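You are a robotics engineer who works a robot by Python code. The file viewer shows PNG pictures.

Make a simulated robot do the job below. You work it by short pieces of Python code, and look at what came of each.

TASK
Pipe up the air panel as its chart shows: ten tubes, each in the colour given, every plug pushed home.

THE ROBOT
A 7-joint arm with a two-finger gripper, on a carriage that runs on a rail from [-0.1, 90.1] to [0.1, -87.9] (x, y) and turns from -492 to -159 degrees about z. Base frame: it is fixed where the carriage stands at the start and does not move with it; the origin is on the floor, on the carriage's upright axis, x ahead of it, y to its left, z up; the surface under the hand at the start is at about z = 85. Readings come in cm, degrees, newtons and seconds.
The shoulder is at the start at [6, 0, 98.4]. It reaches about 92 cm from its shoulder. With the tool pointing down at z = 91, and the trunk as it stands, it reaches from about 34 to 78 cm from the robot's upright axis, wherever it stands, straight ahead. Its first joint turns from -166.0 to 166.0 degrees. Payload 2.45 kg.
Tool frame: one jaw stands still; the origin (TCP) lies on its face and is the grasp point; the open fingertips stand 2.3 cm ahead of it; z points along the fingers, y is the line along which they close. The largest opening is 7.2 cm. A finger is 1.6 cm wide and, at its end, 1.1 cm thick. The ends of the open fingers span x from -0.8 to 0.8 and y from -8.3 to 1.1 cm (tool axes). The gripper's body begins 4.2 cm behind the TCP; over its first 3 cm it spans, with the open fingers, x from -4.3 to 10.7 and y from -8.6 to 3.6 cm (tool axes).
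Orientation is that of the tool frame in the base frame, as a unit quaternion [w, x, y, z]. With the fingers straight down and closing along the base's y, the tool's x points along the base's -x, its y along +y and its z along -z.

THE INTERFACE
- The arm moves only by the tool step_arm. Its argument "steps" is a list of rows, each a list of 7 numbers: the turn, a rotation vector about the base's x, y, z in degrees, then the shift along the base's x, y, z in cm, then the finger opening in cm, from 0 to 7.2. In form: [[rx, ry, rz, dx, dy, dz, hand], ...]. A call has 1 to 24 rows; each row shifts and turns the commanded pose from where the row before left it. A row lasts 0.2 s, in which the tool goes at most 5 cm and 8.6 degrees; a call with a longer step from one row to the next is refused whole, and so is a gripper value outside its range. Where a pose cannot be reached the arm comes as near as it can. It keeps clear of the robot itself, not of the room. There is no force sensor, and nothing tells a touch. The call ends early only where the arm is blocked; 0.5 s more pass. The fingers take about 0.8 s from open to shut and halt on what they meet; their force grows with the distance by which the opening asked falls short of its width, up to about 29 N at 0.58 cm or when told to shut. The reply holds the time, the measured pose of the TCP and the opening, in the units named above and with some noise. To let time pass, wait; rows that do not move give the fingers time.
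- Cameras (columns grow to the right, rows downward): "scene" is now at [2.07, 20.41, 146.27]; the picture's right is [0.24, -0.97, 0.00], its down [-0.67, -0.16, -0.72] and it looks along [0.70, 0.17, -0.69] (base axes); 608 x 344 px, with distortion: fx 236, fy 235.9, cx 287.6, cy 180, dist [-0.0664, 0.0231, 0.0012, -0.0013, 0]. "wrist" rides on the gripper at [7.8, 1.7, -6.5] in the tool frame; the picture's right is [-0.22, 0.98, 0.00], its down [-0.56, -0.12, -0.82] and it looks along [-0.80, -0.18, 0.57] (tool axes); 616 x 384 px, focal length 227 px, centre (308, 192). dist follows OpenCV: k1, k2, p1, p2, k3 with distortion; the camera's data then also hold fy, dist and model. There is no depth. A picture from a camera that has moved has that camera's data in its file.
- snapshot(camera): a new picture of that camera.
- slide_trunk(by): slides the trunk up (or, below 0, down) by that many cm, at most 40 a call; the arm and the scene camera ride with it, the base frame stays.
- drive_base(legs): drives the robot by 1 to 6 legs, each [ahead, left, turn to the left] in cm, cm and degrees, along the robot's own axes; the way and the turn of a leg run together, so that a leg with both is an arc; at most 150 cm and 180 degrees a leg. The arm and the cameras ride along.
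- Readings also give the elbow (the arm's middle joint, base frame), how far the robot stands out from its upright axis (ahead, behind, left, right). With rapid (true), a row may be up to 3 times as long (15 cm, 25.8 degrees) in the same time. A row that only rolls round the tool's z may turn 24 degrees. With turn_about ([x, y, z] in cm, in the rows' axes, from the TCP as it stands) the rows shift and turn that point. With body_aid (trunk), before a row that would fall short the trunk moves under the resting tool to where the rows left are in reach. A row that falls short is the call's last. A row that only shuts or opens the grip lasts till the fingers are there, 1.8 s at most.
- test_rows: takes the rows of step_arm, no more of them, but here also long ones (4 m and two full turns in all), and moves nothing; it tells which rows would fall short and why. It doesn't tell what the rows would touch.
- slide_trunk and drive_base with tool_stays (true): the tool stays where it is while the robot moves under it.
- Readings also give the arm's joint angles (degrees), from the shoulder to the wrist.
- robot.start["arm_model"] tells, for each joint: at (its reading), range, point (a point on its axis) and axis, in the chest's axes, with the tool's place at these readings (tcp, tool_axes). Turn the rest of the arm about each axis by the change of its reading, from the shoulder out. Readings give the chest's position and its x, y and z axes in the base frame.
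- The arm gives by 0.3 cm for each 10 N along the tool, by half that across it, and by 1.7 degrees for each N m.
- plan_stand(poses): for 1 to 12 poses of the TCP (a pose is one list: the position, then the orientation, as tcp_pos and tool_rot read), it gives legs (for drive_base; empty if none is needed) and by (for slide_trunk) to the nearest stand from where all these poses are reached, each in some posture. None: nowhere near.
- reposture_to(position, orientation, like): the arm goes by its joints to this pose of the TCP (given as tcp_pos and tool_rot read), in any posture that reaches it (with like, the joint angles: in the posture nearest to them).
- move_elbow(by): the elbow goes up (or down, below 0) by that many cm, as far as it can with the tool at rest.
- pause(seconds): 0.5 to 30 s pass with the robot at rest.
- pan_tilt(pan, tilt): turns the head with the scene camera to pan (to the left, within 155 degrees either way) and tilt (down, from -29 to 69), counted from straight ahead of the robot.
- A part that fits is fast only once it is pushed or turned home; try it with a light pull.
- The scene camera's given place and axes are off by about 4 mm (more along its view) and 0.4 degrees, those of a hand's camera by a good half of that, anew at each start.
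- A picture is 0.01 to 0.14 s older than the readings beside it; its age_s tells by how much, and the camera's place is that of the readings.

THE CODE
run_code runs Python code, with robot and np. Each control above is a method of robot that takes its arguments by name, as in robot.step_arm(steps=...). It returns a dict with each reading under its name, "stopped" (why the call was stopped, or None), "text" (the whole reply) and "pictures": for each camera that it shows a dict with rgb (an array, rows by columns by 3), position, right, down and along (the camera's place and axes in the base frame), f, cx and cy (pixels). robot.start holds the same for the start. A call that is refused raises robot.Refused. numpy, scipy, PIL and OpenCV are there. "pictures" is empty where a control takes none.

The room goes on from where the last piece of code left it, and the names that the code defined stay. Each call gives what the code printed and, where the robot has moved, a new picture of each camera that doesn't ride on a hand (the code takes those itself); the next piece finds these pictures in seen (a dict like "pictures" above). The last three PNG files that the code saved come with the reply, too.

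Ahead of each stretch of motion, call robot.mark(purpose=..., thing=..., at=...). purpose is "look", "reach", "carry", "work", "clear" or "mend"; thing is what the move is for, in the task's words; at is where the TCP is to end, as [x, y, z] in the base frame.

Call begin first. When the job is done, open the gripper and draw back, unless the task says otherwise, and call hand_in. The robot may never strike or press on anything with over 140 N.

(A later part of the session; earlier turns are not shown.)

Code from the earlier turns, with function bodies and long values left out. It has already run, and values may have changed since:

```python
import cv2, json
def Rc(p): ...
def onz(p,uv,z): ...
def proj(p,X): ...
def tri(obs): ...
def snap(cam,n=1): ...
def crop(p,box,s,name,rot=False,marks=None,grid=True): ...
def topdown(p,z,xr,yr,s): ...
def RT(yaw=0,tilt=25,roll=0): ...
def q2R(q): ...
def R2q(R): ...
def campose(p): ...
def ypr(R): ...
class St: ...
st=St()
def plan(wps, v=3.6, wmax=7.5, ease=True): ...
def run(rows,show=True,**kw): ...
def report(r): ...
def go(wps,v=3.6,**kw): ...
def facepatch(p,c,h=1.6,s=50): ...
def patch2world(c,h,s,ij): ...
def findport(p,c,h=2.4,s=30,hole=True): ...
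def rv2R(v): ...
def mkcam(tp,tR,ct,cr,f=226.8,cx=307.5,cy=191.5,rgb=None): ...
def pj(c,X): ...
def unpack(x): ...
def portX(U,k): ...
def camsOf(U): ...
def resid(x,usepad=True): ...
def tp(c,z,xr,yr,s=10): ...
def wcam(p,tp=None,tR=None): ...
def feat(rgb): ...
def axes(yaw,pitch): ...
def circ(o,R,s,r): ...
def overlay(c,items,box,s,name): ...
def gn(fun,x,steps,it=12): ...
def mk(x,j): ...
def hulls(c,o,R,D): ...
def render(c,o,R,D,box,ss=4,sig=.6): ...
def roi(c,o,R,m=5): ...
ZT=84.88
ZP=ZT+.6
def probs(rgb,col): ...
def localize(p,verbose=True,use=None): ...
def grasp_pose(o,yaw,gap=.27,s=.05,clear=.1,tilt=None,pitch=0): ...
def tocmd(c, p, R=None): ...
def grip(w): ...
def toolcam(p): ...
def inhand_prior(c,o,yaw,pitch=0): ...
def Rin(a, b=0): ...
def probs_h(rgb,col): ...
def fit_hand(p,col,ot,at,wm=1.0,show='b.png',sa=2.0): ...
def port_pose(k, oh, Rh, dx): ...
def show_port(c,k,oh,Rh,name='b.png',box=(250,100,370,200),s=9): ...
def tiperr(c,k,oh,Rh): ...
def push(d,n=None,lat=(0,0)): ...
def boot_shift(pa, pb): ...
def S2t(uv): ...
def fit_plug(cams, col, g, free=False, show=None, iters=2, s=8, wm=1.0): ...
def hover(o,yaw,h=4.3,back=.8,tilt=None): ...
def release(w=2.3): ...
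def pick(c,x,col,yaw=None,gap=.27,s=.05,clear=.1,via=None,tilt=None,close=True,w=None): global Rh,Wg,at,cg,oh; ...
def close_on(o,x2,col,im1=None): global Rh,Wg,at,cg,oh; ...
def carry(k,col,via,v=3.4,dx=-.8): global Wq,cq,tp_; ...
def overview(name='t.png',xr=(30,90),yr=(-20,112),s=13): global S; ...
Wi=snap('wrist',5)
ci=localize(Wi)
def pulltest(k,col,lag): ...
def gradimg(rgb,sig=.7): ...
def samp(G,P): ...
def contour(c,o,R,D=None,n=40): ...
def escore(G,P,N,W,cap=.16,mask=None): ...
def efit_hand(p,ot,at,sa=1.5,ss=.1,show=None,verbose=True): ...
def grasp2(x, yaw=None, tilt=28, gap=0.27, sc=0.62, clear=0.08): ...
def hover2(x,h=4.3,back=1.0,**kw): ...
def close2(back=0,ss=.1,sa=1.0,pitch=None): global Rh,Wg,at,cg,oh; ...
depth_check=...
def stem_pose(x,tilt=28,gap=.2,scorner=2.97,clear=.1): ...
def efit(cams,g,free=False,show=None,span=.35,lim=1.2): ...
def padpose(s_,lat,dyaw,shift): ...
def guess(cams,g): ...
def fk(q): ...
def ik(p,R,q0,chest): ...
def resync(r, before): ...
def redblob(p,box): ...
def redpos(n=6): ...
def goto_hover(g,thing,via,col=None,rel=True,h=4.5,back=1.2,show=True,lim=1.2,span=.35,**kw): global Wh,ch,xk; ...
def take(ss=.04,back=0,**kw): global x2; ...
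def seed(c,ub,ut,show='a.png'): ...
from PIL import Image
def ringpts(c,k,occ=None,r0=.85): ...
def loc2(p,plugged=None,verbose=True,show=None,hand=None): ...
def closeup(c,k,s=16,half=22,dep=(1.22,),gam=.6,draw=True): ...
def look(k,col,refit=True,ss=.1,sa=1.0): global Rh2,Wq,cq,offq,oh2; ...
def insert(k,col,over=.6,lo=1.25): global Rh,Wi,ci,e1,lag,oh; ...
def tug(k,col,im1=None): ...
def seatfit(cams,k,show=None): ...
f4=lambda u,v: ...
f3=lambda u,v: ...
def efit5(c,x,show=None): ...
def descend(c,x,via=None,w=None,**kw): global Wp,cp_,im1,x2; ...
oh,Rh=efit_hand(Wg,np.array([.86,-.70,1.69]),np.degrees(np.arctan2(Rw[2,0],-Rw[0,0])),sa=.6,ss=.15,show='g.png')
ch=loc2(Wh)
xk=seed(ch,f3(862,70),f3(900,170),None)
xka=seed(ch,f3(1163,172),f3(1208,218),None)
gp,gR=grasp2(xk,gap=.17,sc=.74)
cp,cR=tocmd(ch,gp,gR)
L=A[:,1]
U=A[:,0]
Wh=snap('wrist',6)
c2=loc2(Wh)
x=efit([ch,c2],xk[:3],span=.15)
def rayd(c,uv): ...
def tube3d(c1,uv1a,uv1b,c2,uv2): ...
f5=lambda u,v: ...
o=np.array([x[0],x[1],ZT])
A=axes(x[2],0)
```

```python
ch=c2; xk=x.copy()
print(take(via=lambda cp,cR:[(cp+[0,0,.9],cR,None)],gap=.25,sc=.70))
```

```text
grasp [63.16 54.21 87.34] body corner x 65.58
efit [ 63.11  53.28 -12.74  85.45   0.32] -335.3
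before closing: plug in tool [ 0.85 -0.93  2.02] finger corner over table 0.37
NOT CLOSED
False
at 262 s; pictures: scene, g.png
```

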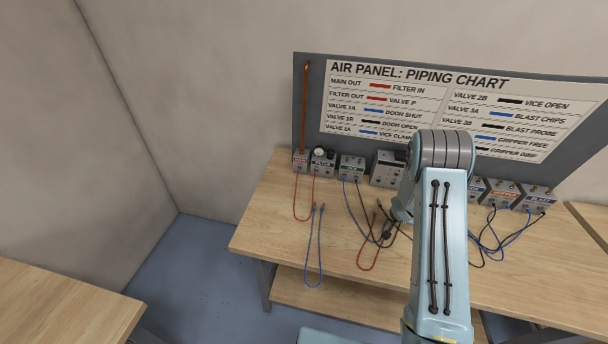

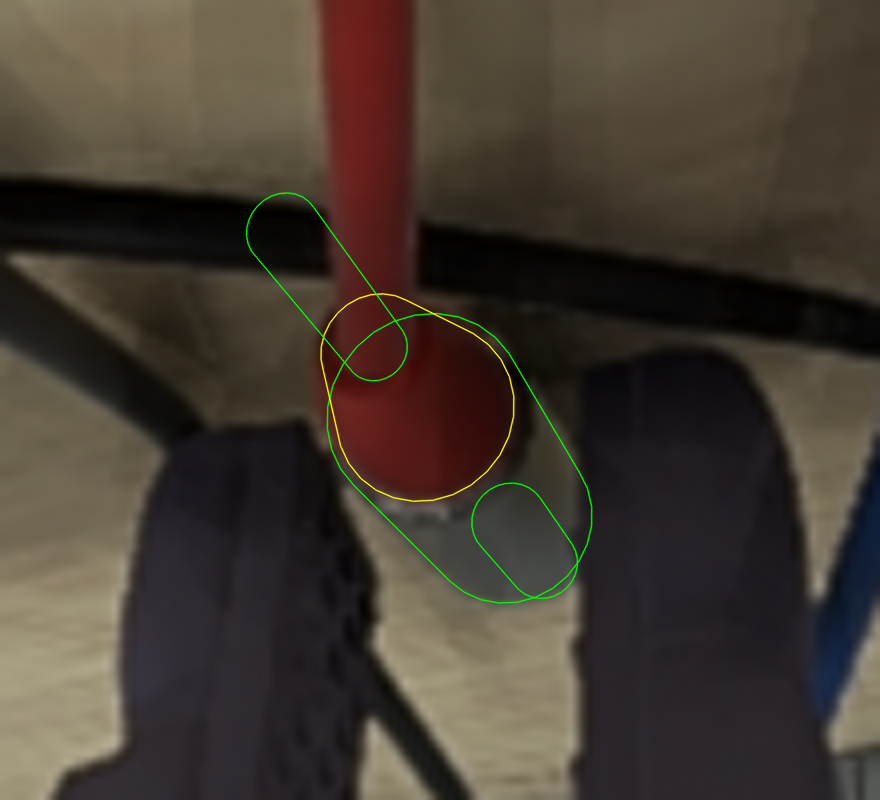

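```python
robot.mark(purpose='mend',thing='red tube plug: get the finger off the 2B tube',at=[63.16,54.2,87.35])
run([[0,0,0,0,0,.42,1.6],[0,0,0,0,0,0,1.29],[0,0,0,0,0,0,1.29],[0,0,0,0,0,0,1.29],[0,0,0,0,0,-.42,1.29]])
Wp=snap('wrist',6); cp_=loc2(Wp)
x2=efit([cp_],[63.14,53.45,-12.5],span=.15); o=np.array([x2[0],x2[1],ZP])
print(cp_['tR'].T@(o-cp_['tp']),'corner',cp_['tp'][2]+(cp_['tR']@[.75,0,2.3])[2]-ZT)
im1=overlay(cp_,[(o,axes(x2[2],0))],(235,85,345,185),8,'g.png')
```

```text
t 263.6 cmd [62.98 54.2  87.65] [-12.04  28.12   0.3 ] | read-cmd [-0.07 -0.17  0.01] cam-cmd [-0.08 -0.   -0.02] [-0.   -0.01 -0.46] w 1.32
loc2 {'P': 45, '1B': 45, 'SHUT': 12} d [ 0.11  0.01 -0.02 -0.06  0.   -0.01  0.01] rms 0.011872430016895051 | act-cmd [ 0.03  0.   -0.04]
efit [ 62.97  53.42 -19.26  85.48   0.  ] -153.1
[ 0.9  -0.77  1.94] corner 0.35314104987901374
at 264 s; pictures: scene, g.png
```

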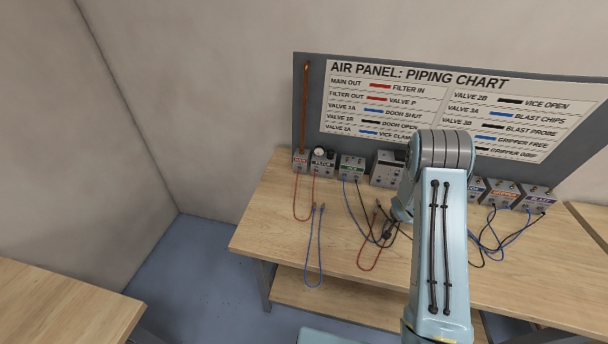

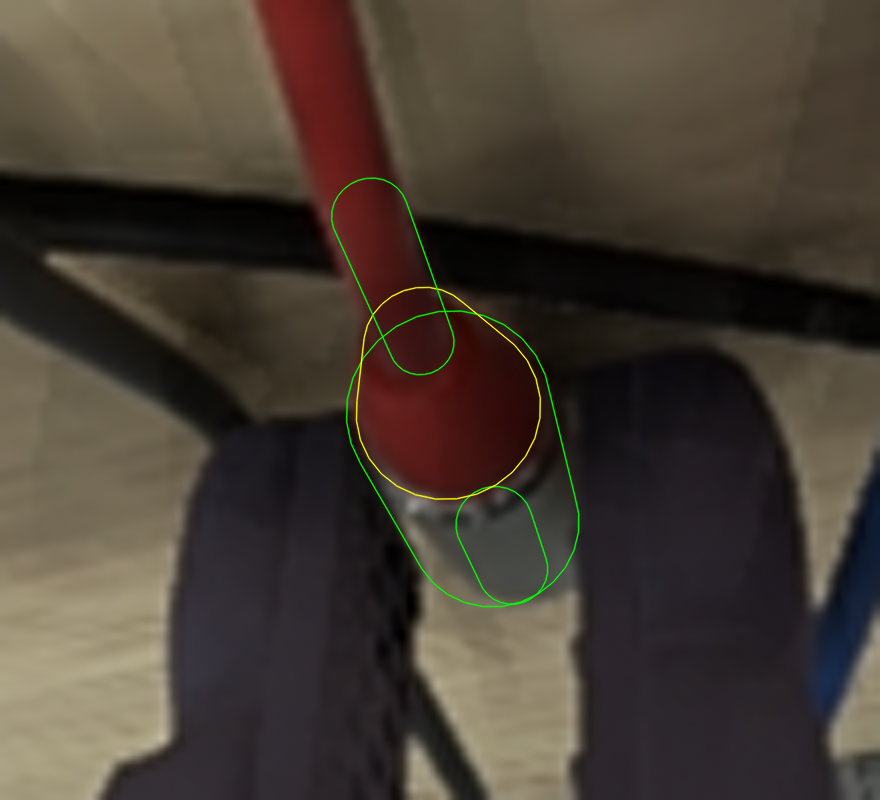

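```python
r=grip(0); U=A[:,0]; L=A[:,1]; p0=st.p.copy()
go([(p0+[0,0,1.7],None,None),(p0+1.4*U+.6*L+[0,0,1.6],None,None),(p0+1.4*U+.6*L+[0,0,.25],None,None)],v=1.5)
W_=snap('wrist',5); c_=loc2(W_); print('corner',c_['tp'][2]+(c_['tR']@[.75,0,2.3])[2]-ZT)
Image.fromarray(cv2.resize(W_['rgb'][20:230,190:430],None,fx=5,fy=5,interpolation=cv2.INTER_CUBIC)).save('a.png')
o3,R3=efit_hand(W_,np.array([.9,-.7,1.95]),np.degrees(np.arctan2(Rh[2,0],-Rh[0,0])),sa=1,ss=.15,show='g.png')
```

```text
t 264.5 cmd [62.98 54.2  87.65] [-12.04  28.12   0.3 ] | read-cmd [-0.01 -0.21  0.08] cam-cmd [ 0.02 -0.18  0.08] [-0.08 -0.05 -0.21] w 1.16
t 265.8 cmd [64.48 54.49 87.9 ] [-12.04  28.12   0.3 ] | read-cmd [ 0.15 -0.03 -0.22] cam-cmd [ 0.04 -0.16 -0.19] [ 0.07 -0.22  0.02] w 1.16
loc2 {'VOPEN': 13, 'P': 45, '1B': 45, 'SHUT': 12} d [ 0.05  0.09 -0.08 -0.07  0.01  0.03  0.01] rms 0.011600764420621728 | act-cmd [ 0.09 -0.08 -0.27]
corner 0.3683257647142142
ehand [-0.05  0.    0.01  0.38 -0.09] -146.9 o [ 0.94 -0.7   1.92] tip [-2.17 -0.7   3.56]
at 266 s; pictures: scene, a.png, g.png
```

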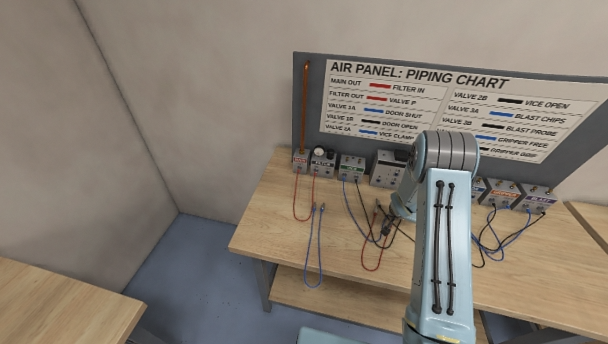

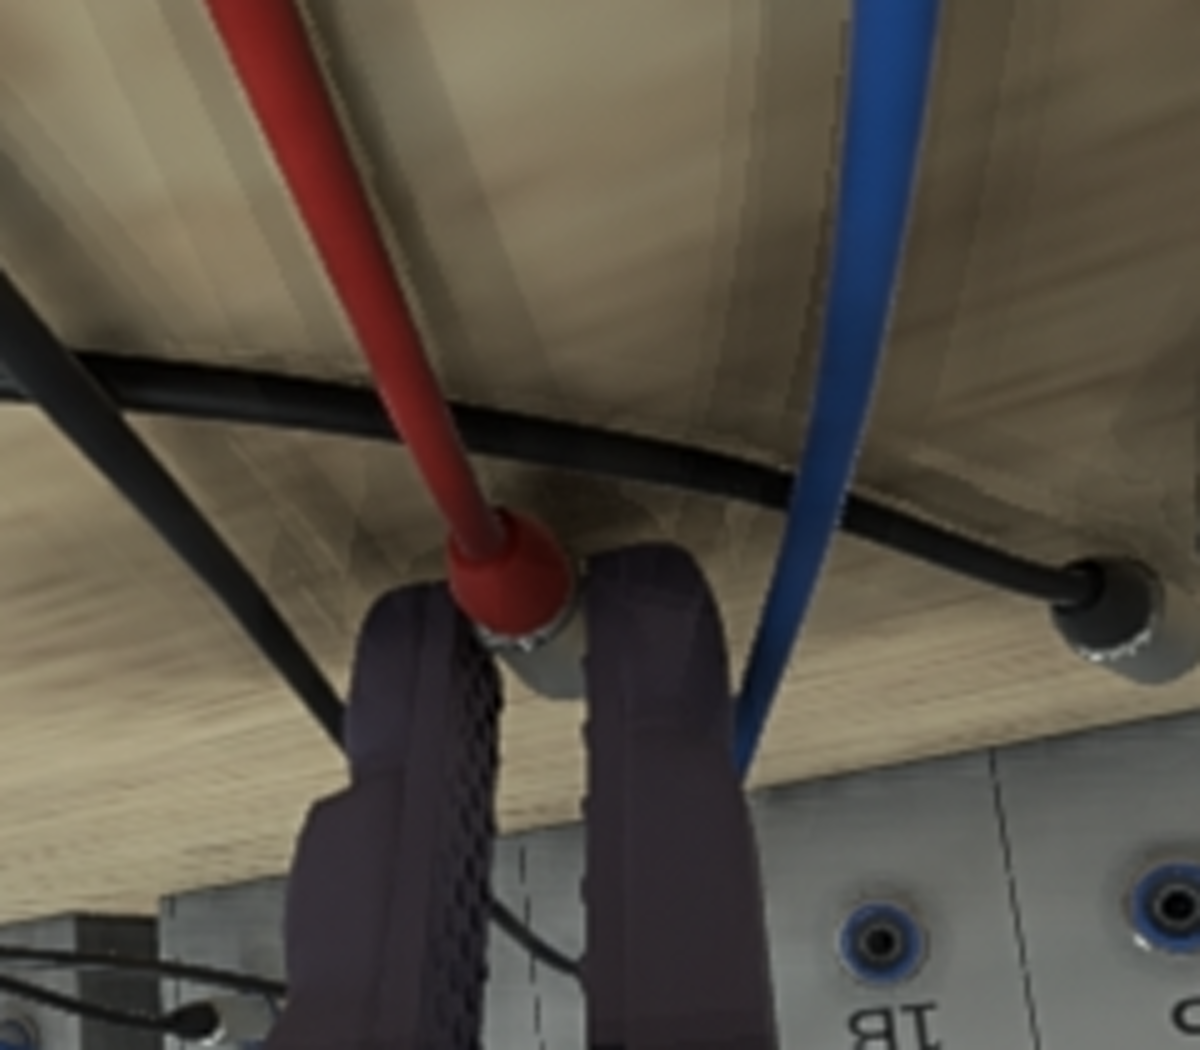

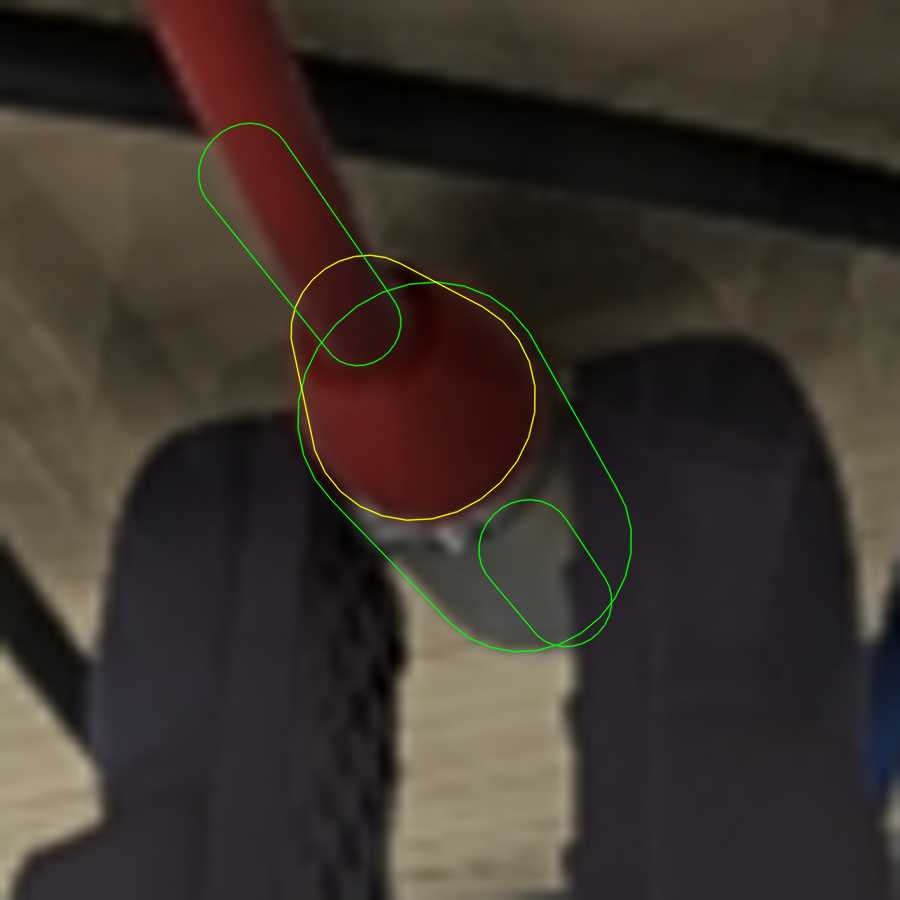

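```python
run([[0,0,0,0,0,0,1.55]],show=False)
r=run([[0,0,0,0,.02,-.3,1.55],[0,0,0,0,0,0,0]])
Wg=snap('wrist',8); cg=loc2(Wg); print('corner',cg['tp'][2]+(cg['tR']@[.75,0,2.3])[2]-ZT)
Rw=cg['tR'].T@axes(ypr(cg['tR'])[0],0)
oh,Rh=efit_hand(Wg,np.array([.82,-.70,1.70]),np.degrees(np.arctan2(Rw[2,0],-Rw[0,0])),sa=.6,ss=.1,show='g.png'); oh[1]=(oh[1]-.7)/2
Image.fromarray(cv2.resize(Wg['rgb'][:270],None,fx=3,fy=3,interpolation=cv2.INTER_CUBIC)).save('a.png')
```

```text
t 267.3 cmd [64.48 54.51 87.6 ] [-12.04  28.12   0.3 ] | read-cmd [-0.02 -0.1  -0.1 ] cam-cmd [ 0.18 -0.1  -0.28] [-0.08 -0.16  0.07] w 1.17
loc2 {'P': 45, '1B': 45, 'SHUT': 12} d [-0.03  0.07  0.06 -0.16 -0.01  0.05  0.01] rms 0.014840981075296238 | act-cmd [ 0.15 -0.03 -0.22]
corner 0.12292121775313092
ehand [-0.05 -0.01 -0.02 -0.31 -0.02] -139.6 o [ 0.87 -0.71  1.69] tip [-2.25 -0.71  3.33]
at 267 s; pictures: scene, g.png, a.png
```

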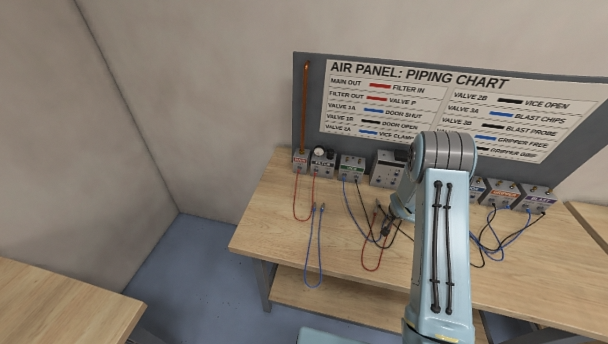

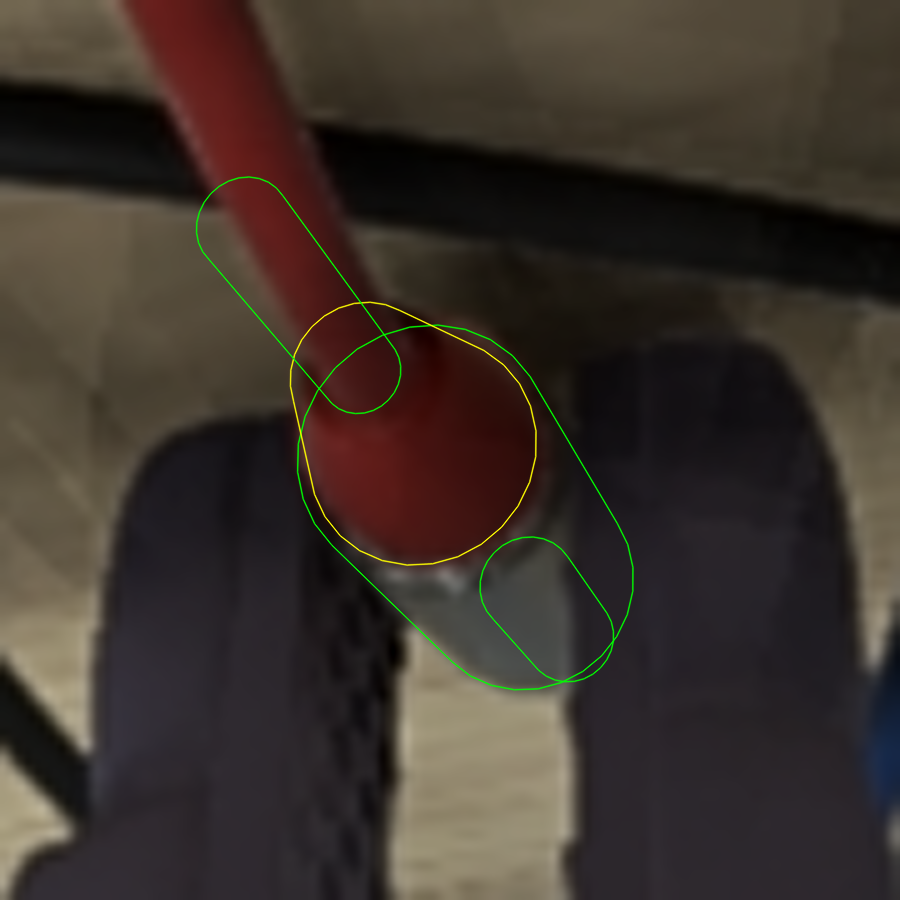

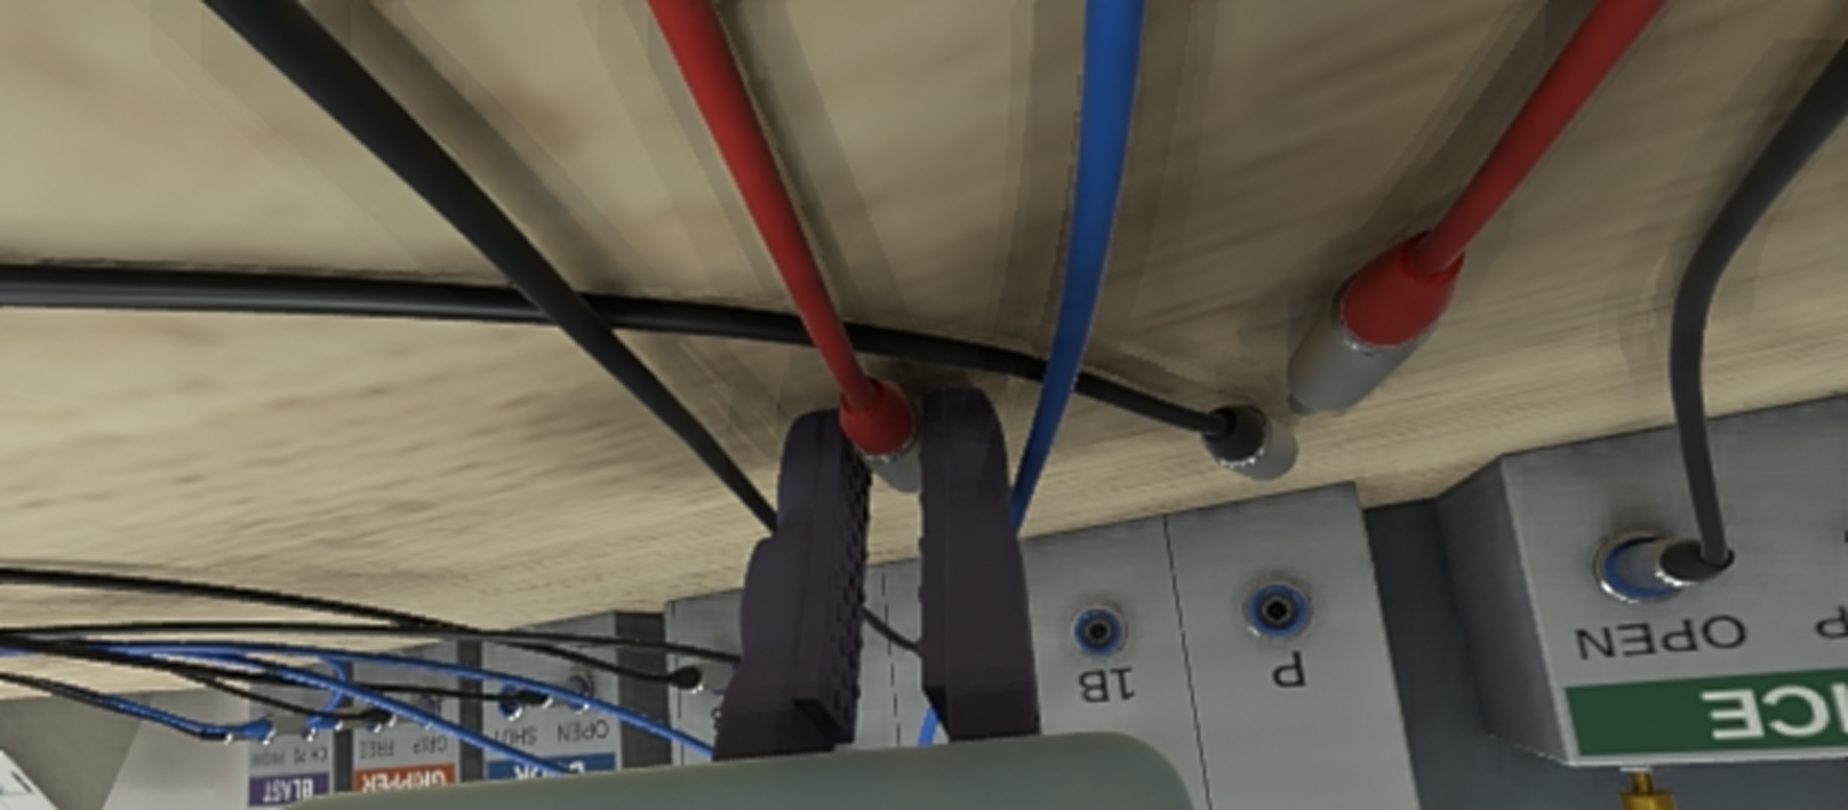

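```python
Rp=Rh.T.copy()
carry('FOUT','red',via=[(st.p+[-.6,-.2,3],None),(np.array([62,55.5,94.3]),None),(np.array([62,68,95.5]),Rp),(np.array([68,81,93.8]),Rp)],v=3.0)
overview('t.png',(36,82),(44,92),20)
```

```text
t 271.3 cmd [76.51 82.9  90.91] [ 0.02 27.7  -0.  ] | read-cmd [-0.08 -0.01 -0.11] cam-cmd [ 0.05 -0.05 -0.27] [ 0.14 -0.07  0.02] w 1.17
loc2 {'MAIN': 20, 'FIN': 12, 'P': 45} d [-0.05  0.05 -0.    0.01 -0.   -0.01 -0.01] rms 0.007111113868336211 | act-cmd [-0.   -0.   -0.27]
ehand [ 0.02 -0.   -0.01 -0.94 -0.2 ] -151.4 o [ 0.86 -0.71  1.71] tip [-2.29 -0.72  3.29]
tip-port [-0.8   0.06 -0.14] yaw,pitch [ 0.12 -0.07]
tip-port [-0.78  0.04 -0.09] yaw,pitch [-0.05  0.88]
at 271 s; pictures: scene, b.png, t.png
```

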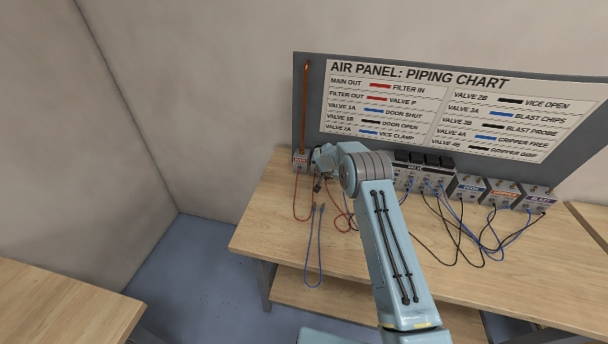

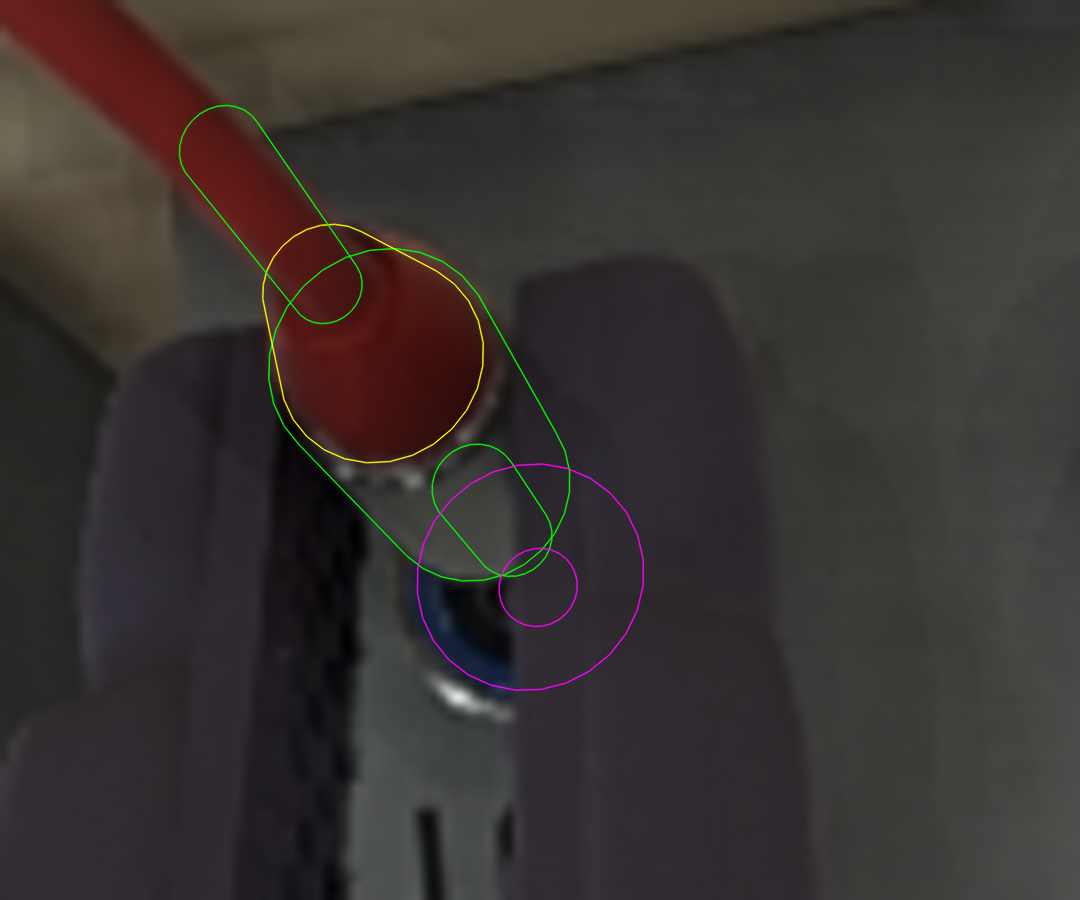

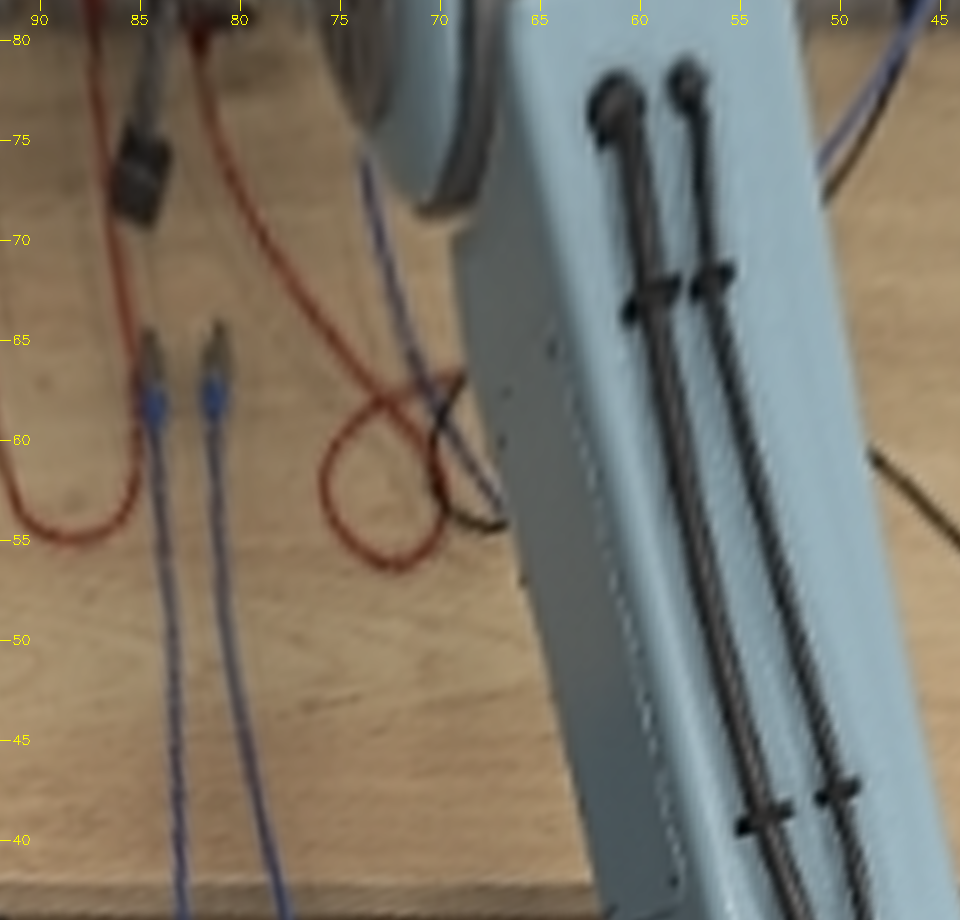

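```python
print(insert('FOUT','red'))
Image.fromarray(cv2.resize(Wi['rgb'][:270],None,fx=3,fy=3,interpolation=cv2.INTER_CUBIC)).save('a.png')
depth_check(ci,['MAIN','FIN','CLAMP','VOPEN'])
```

```text
tip-port [-0.8   0.06 -0.14] yaw,pitch [ 0.12 -0.07]
tip-port [ 1.28  0.01 -0.  ] yaw,pitch [-0.32 -1.16]
ehand [-0.12  0.02  0.02 -1.08 -0.44] -166.2 o [ 0.97 -0.69  1.62] tip [-2.18 -0.71  3.19]
lag 0.78 tilt change -1.09 slip 0.12 n ports 3
tip-port [ 1.28 -0.    0.01] yaw,pitch [0.28 0.22]
HOME
True
MAIN depth vs home 0.06
FIN depth vs home -0.1
CLAMP depth vs home -0.08
VOPEN depth vs home -0.02
at 274 s; pictures: scene, i.png, a.png, d.png
```

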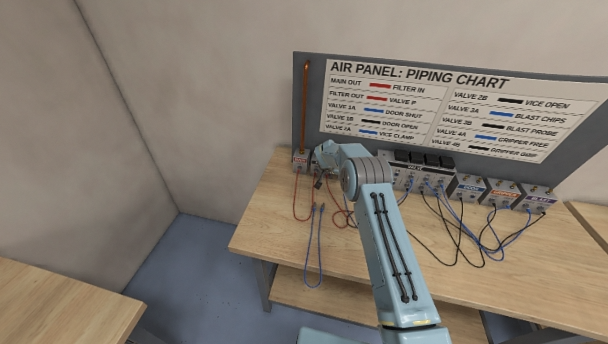

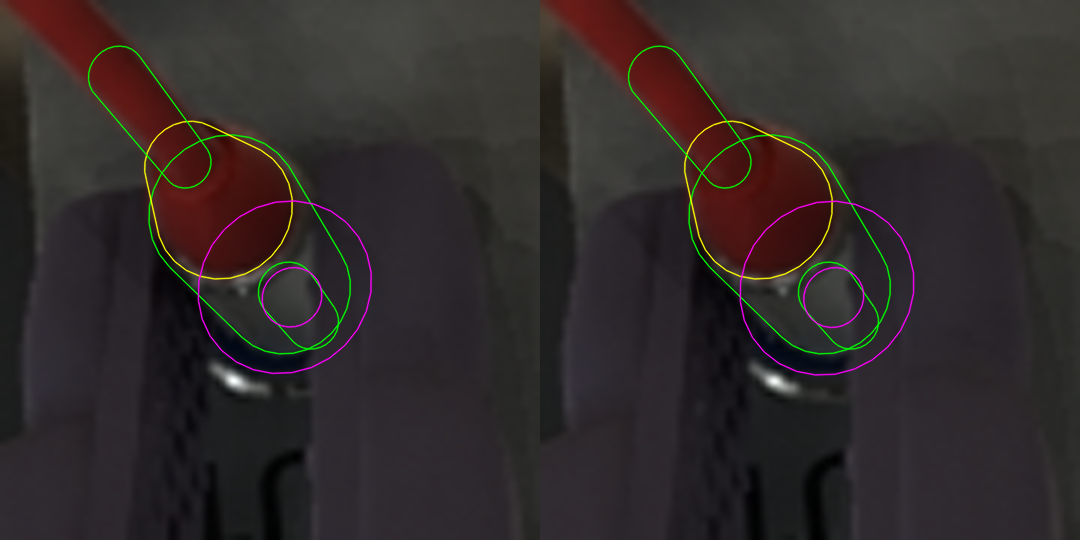

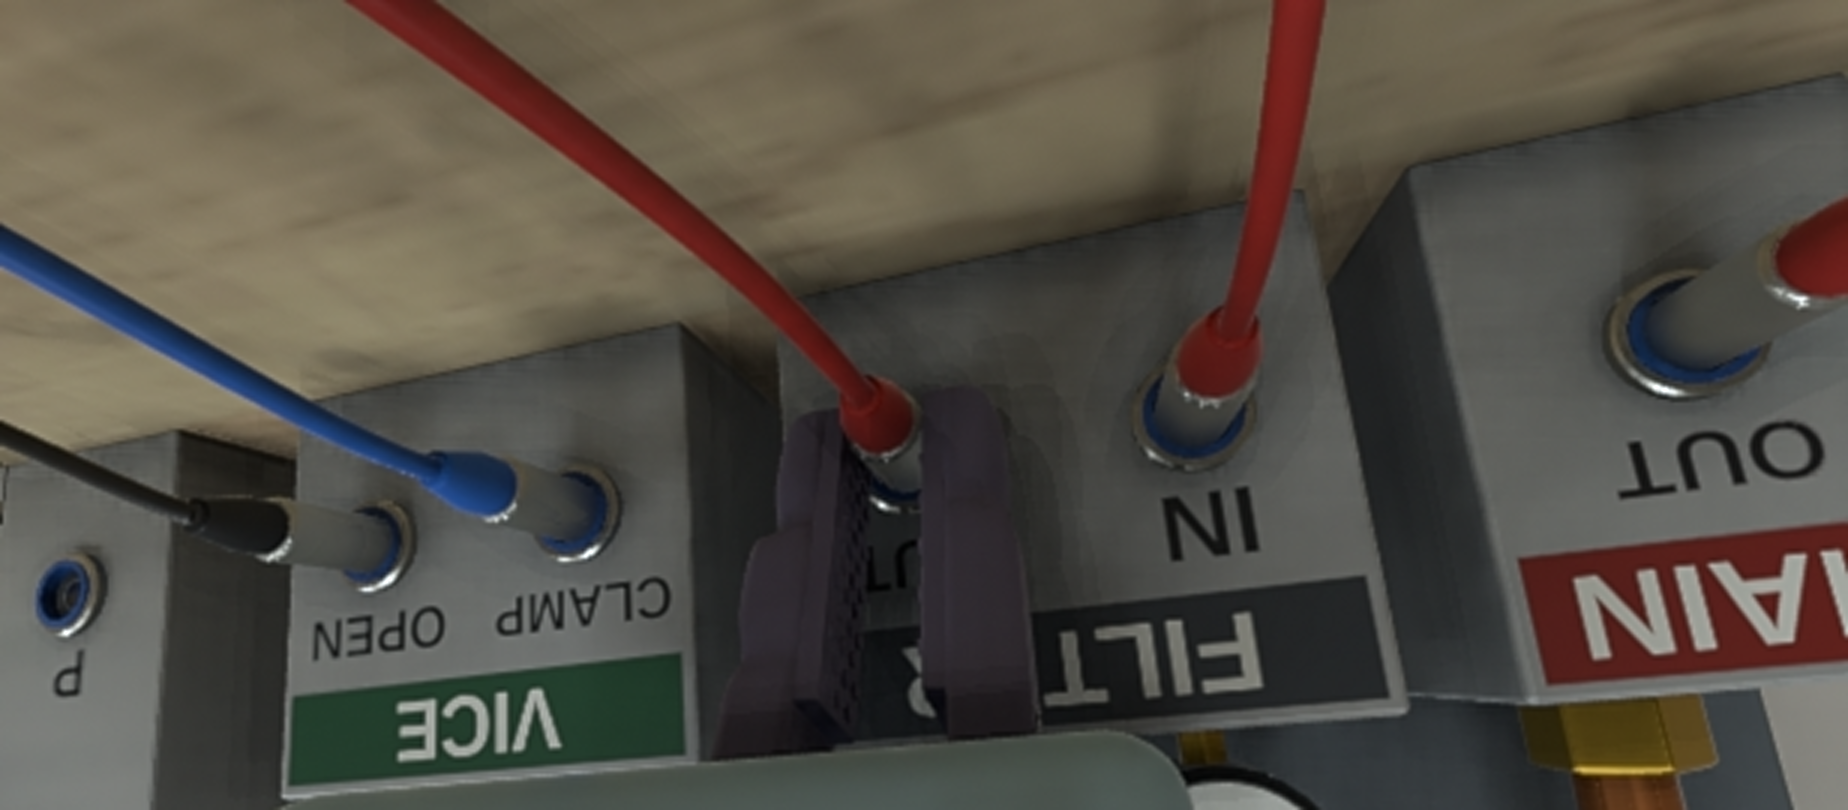

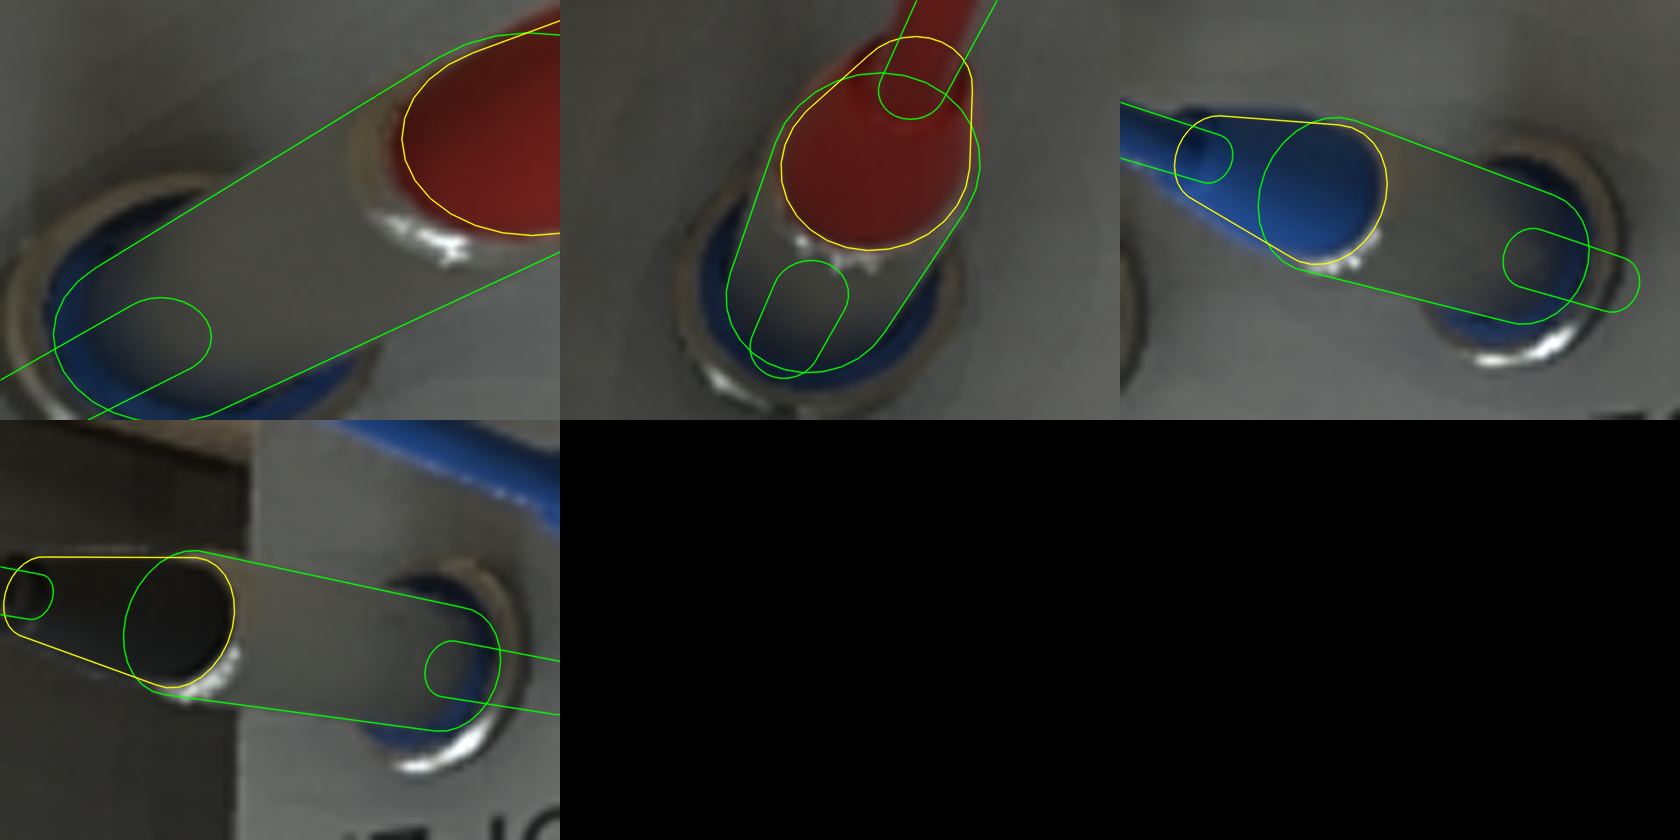

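```python
w=release()
robot.mark(purpose='reach',thing='black tube plug for VALVE 1B',at=[70,59.6,87.4])
go(w+[(np.array([69,76,97.5]),None,None),(np.array([62.5,58.5,97]),RT(10,24),None)])
Wh=snap('wrist',6); ch=loc2(Wh); Image.fromarray(cv2.resize(Wh['rgb'][:270],None,fx=3,fy=3,interpolation=cv2.INTER_CUBIC)).save('a.png')
depth_check(ch,['FOUT','FIN','CLAMP'])
overview('t.png',(44,82),(44,90),24)
```

```text
t 276.9 cmd [62.5 58.5 97. ] [10. 24. -0.] | read-cmd [-0.02 -0.26 -0.08] cam-cmd [-0.04 -0.19 -0.01] [-0.14 -0.04 -0.37] w 2.23
loc2 {'1B': 43, '1A': 43, 'SHUT': 45} d [ 0.03 -0.01 -0.13 -0.06 -0.01 -0.09  0.01] rms 0.027092712850141705 | act-cmd [-0.01 -0.21 -0.15]
FOUT depth vs home 0.08
FIN depth vs home 0.08
CLAMP depth vs home -0.32
at 277 s; pictures: scene, a.png, d.png, t.png
```

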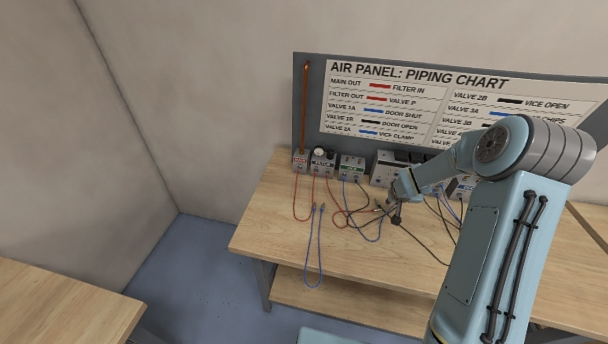

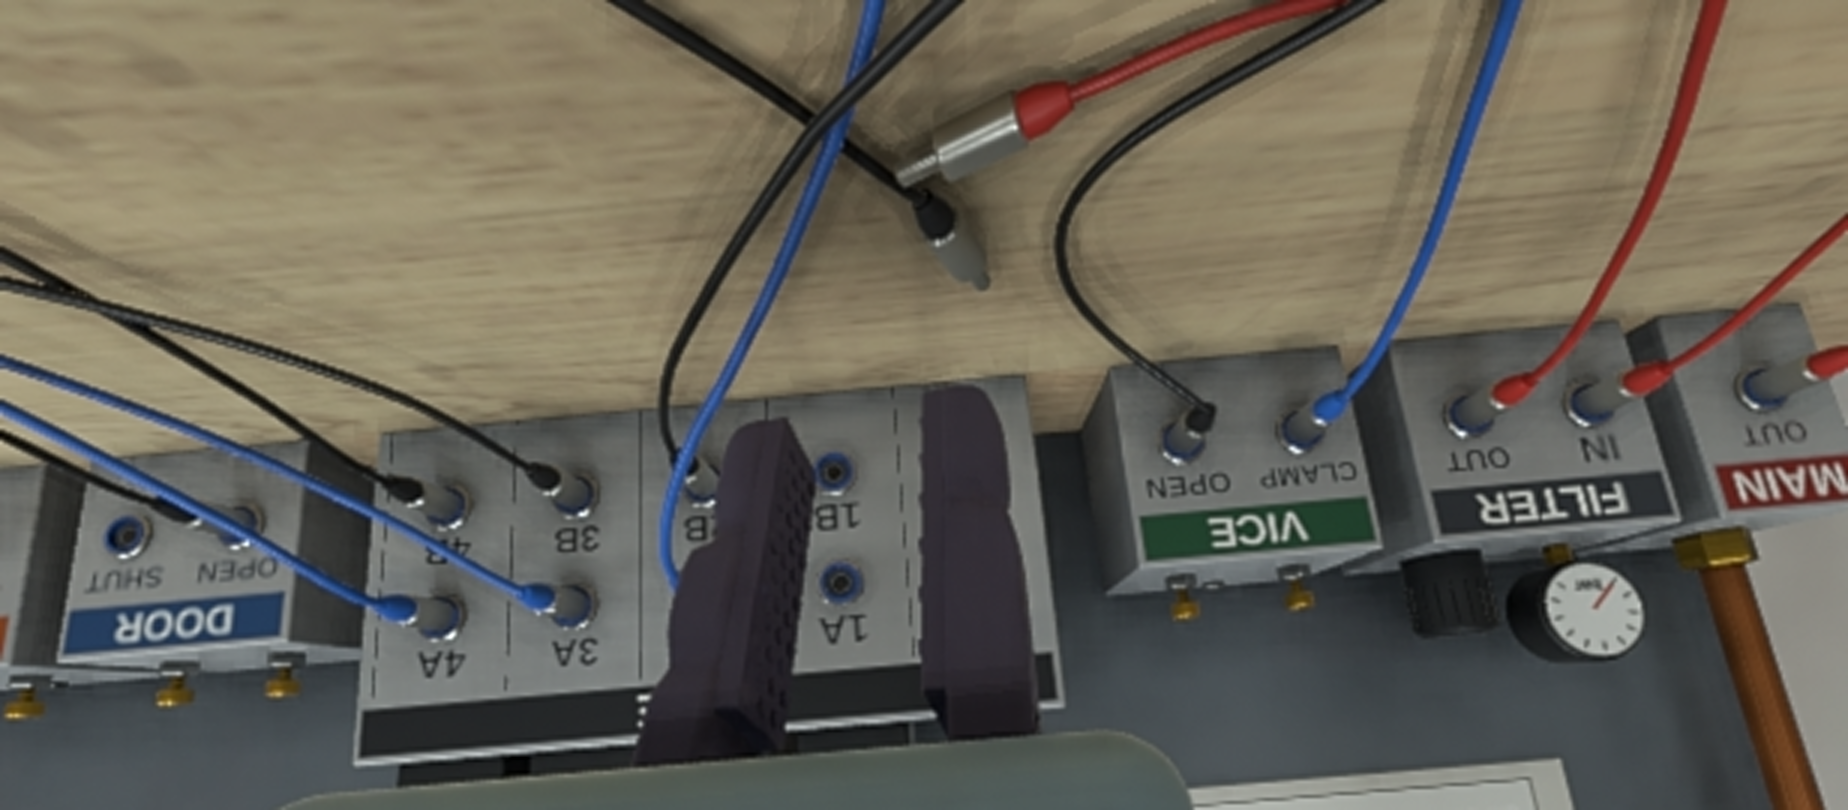

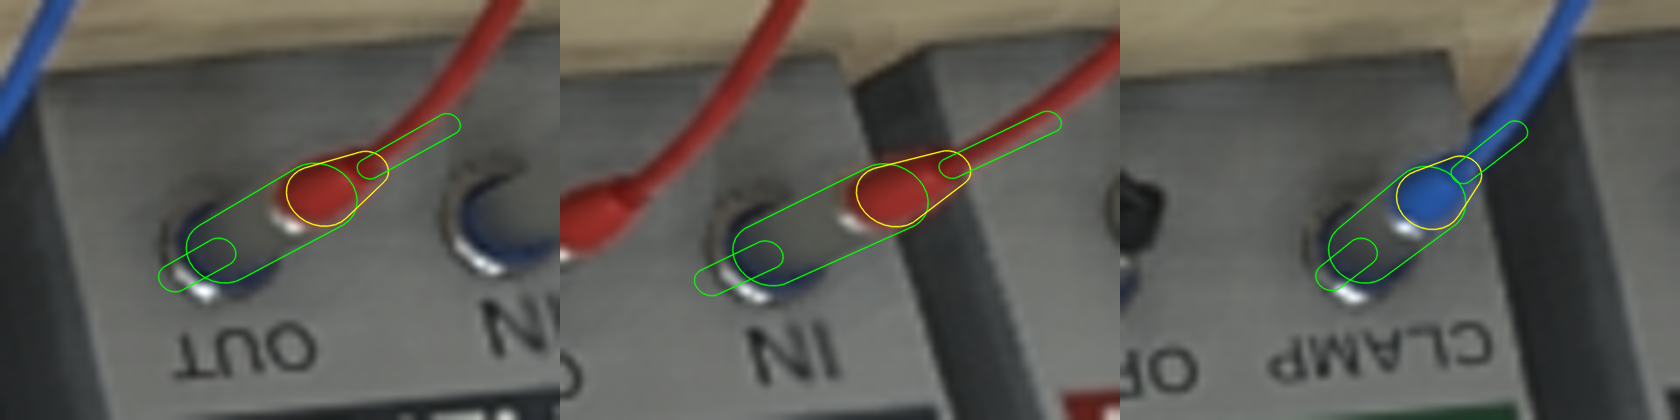

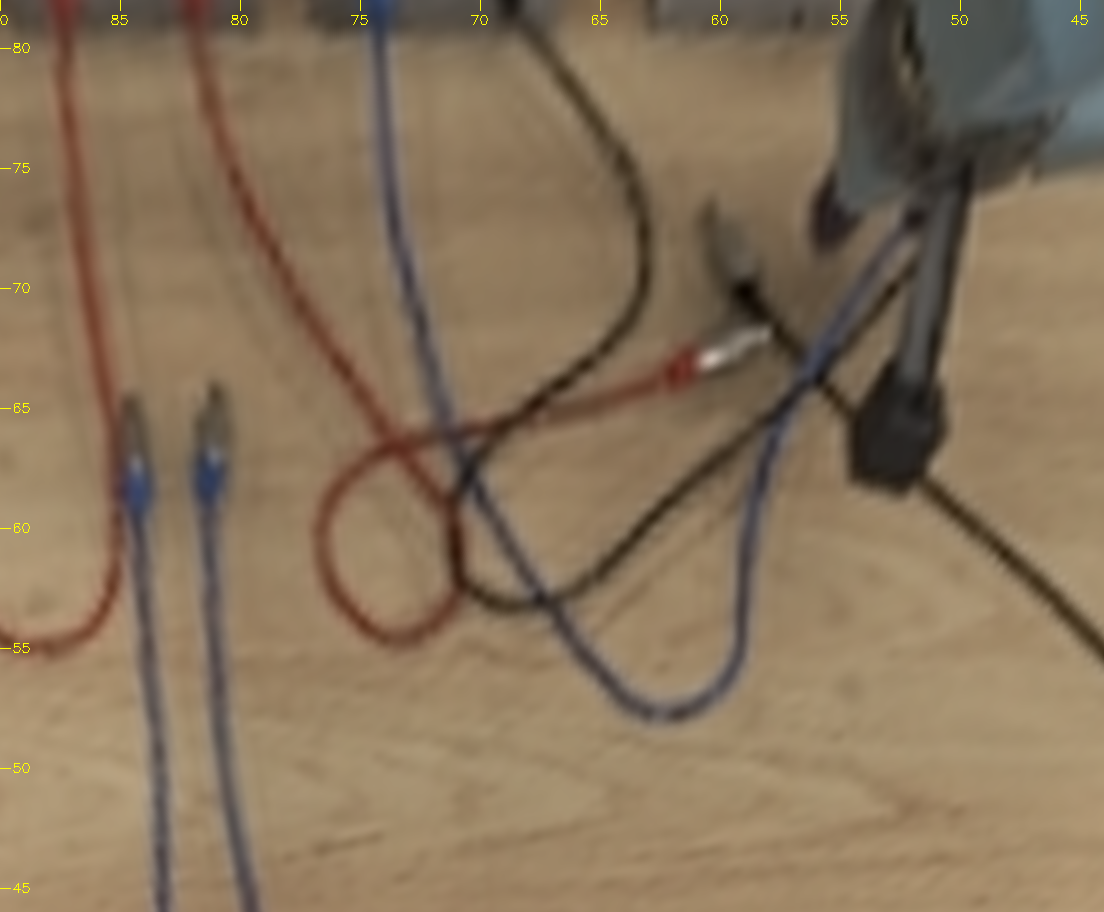

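```python
xr=seed(ch,f3(1022,115),f3(900,178),None)
xk=seed(ch,f3(936,222),f3(983,283),None)
assert abs(xk[0]-70.1)<1 and abs(xk[2]-24)<10
c_hi=ch
goto_hover(list(xk[:3]),'black tube plug for VALVE 1B',via=[],rel=False,h=4.0,back=.8)
ch=loc2(Wh); xk=efit([ch],xk[:3],span=.15)
```

```text
efit [ 66.67  61.42 -63.76  85.48   0.  ] -194.0
efit [70.06 59.26 25.37 85.48  0.  ] -95.4
t 278.4 cmd [68.9  59.78 91.48] [25.37 28.   -0.  ] | read-cmd [-0.23  0.08 -0.16] cam-cmd [-0.06  0.06 -0.22] [ 0.01 -0.06 -0.25] w 2.23
loc ['P', '1B'] d [ 0.01 -0.18 -0.06 -0.01  0.01 -0.01] res [-0.1 -0.1  0.   0.1] | act-cmd [-0.05 -0.12 -0.29] [-0.01 -0.08 -0.25]
efit [70.08 59.26 25.13 85.48  0.  ] -146.3
loc2 {'P': 45, '1B': 45, '1A': 15, '3B': 11} d [-0.03 -0.18 -0.05 -0.08  0.01 -0.03  0.01] rms 0.01054168111766576 | act-cmd [-0.09 -0.11 -0.28]
efit [70.06 59.26 25.15 85.48  0.  ] -145.9
at 278 s; pictures: scene, a.png
```

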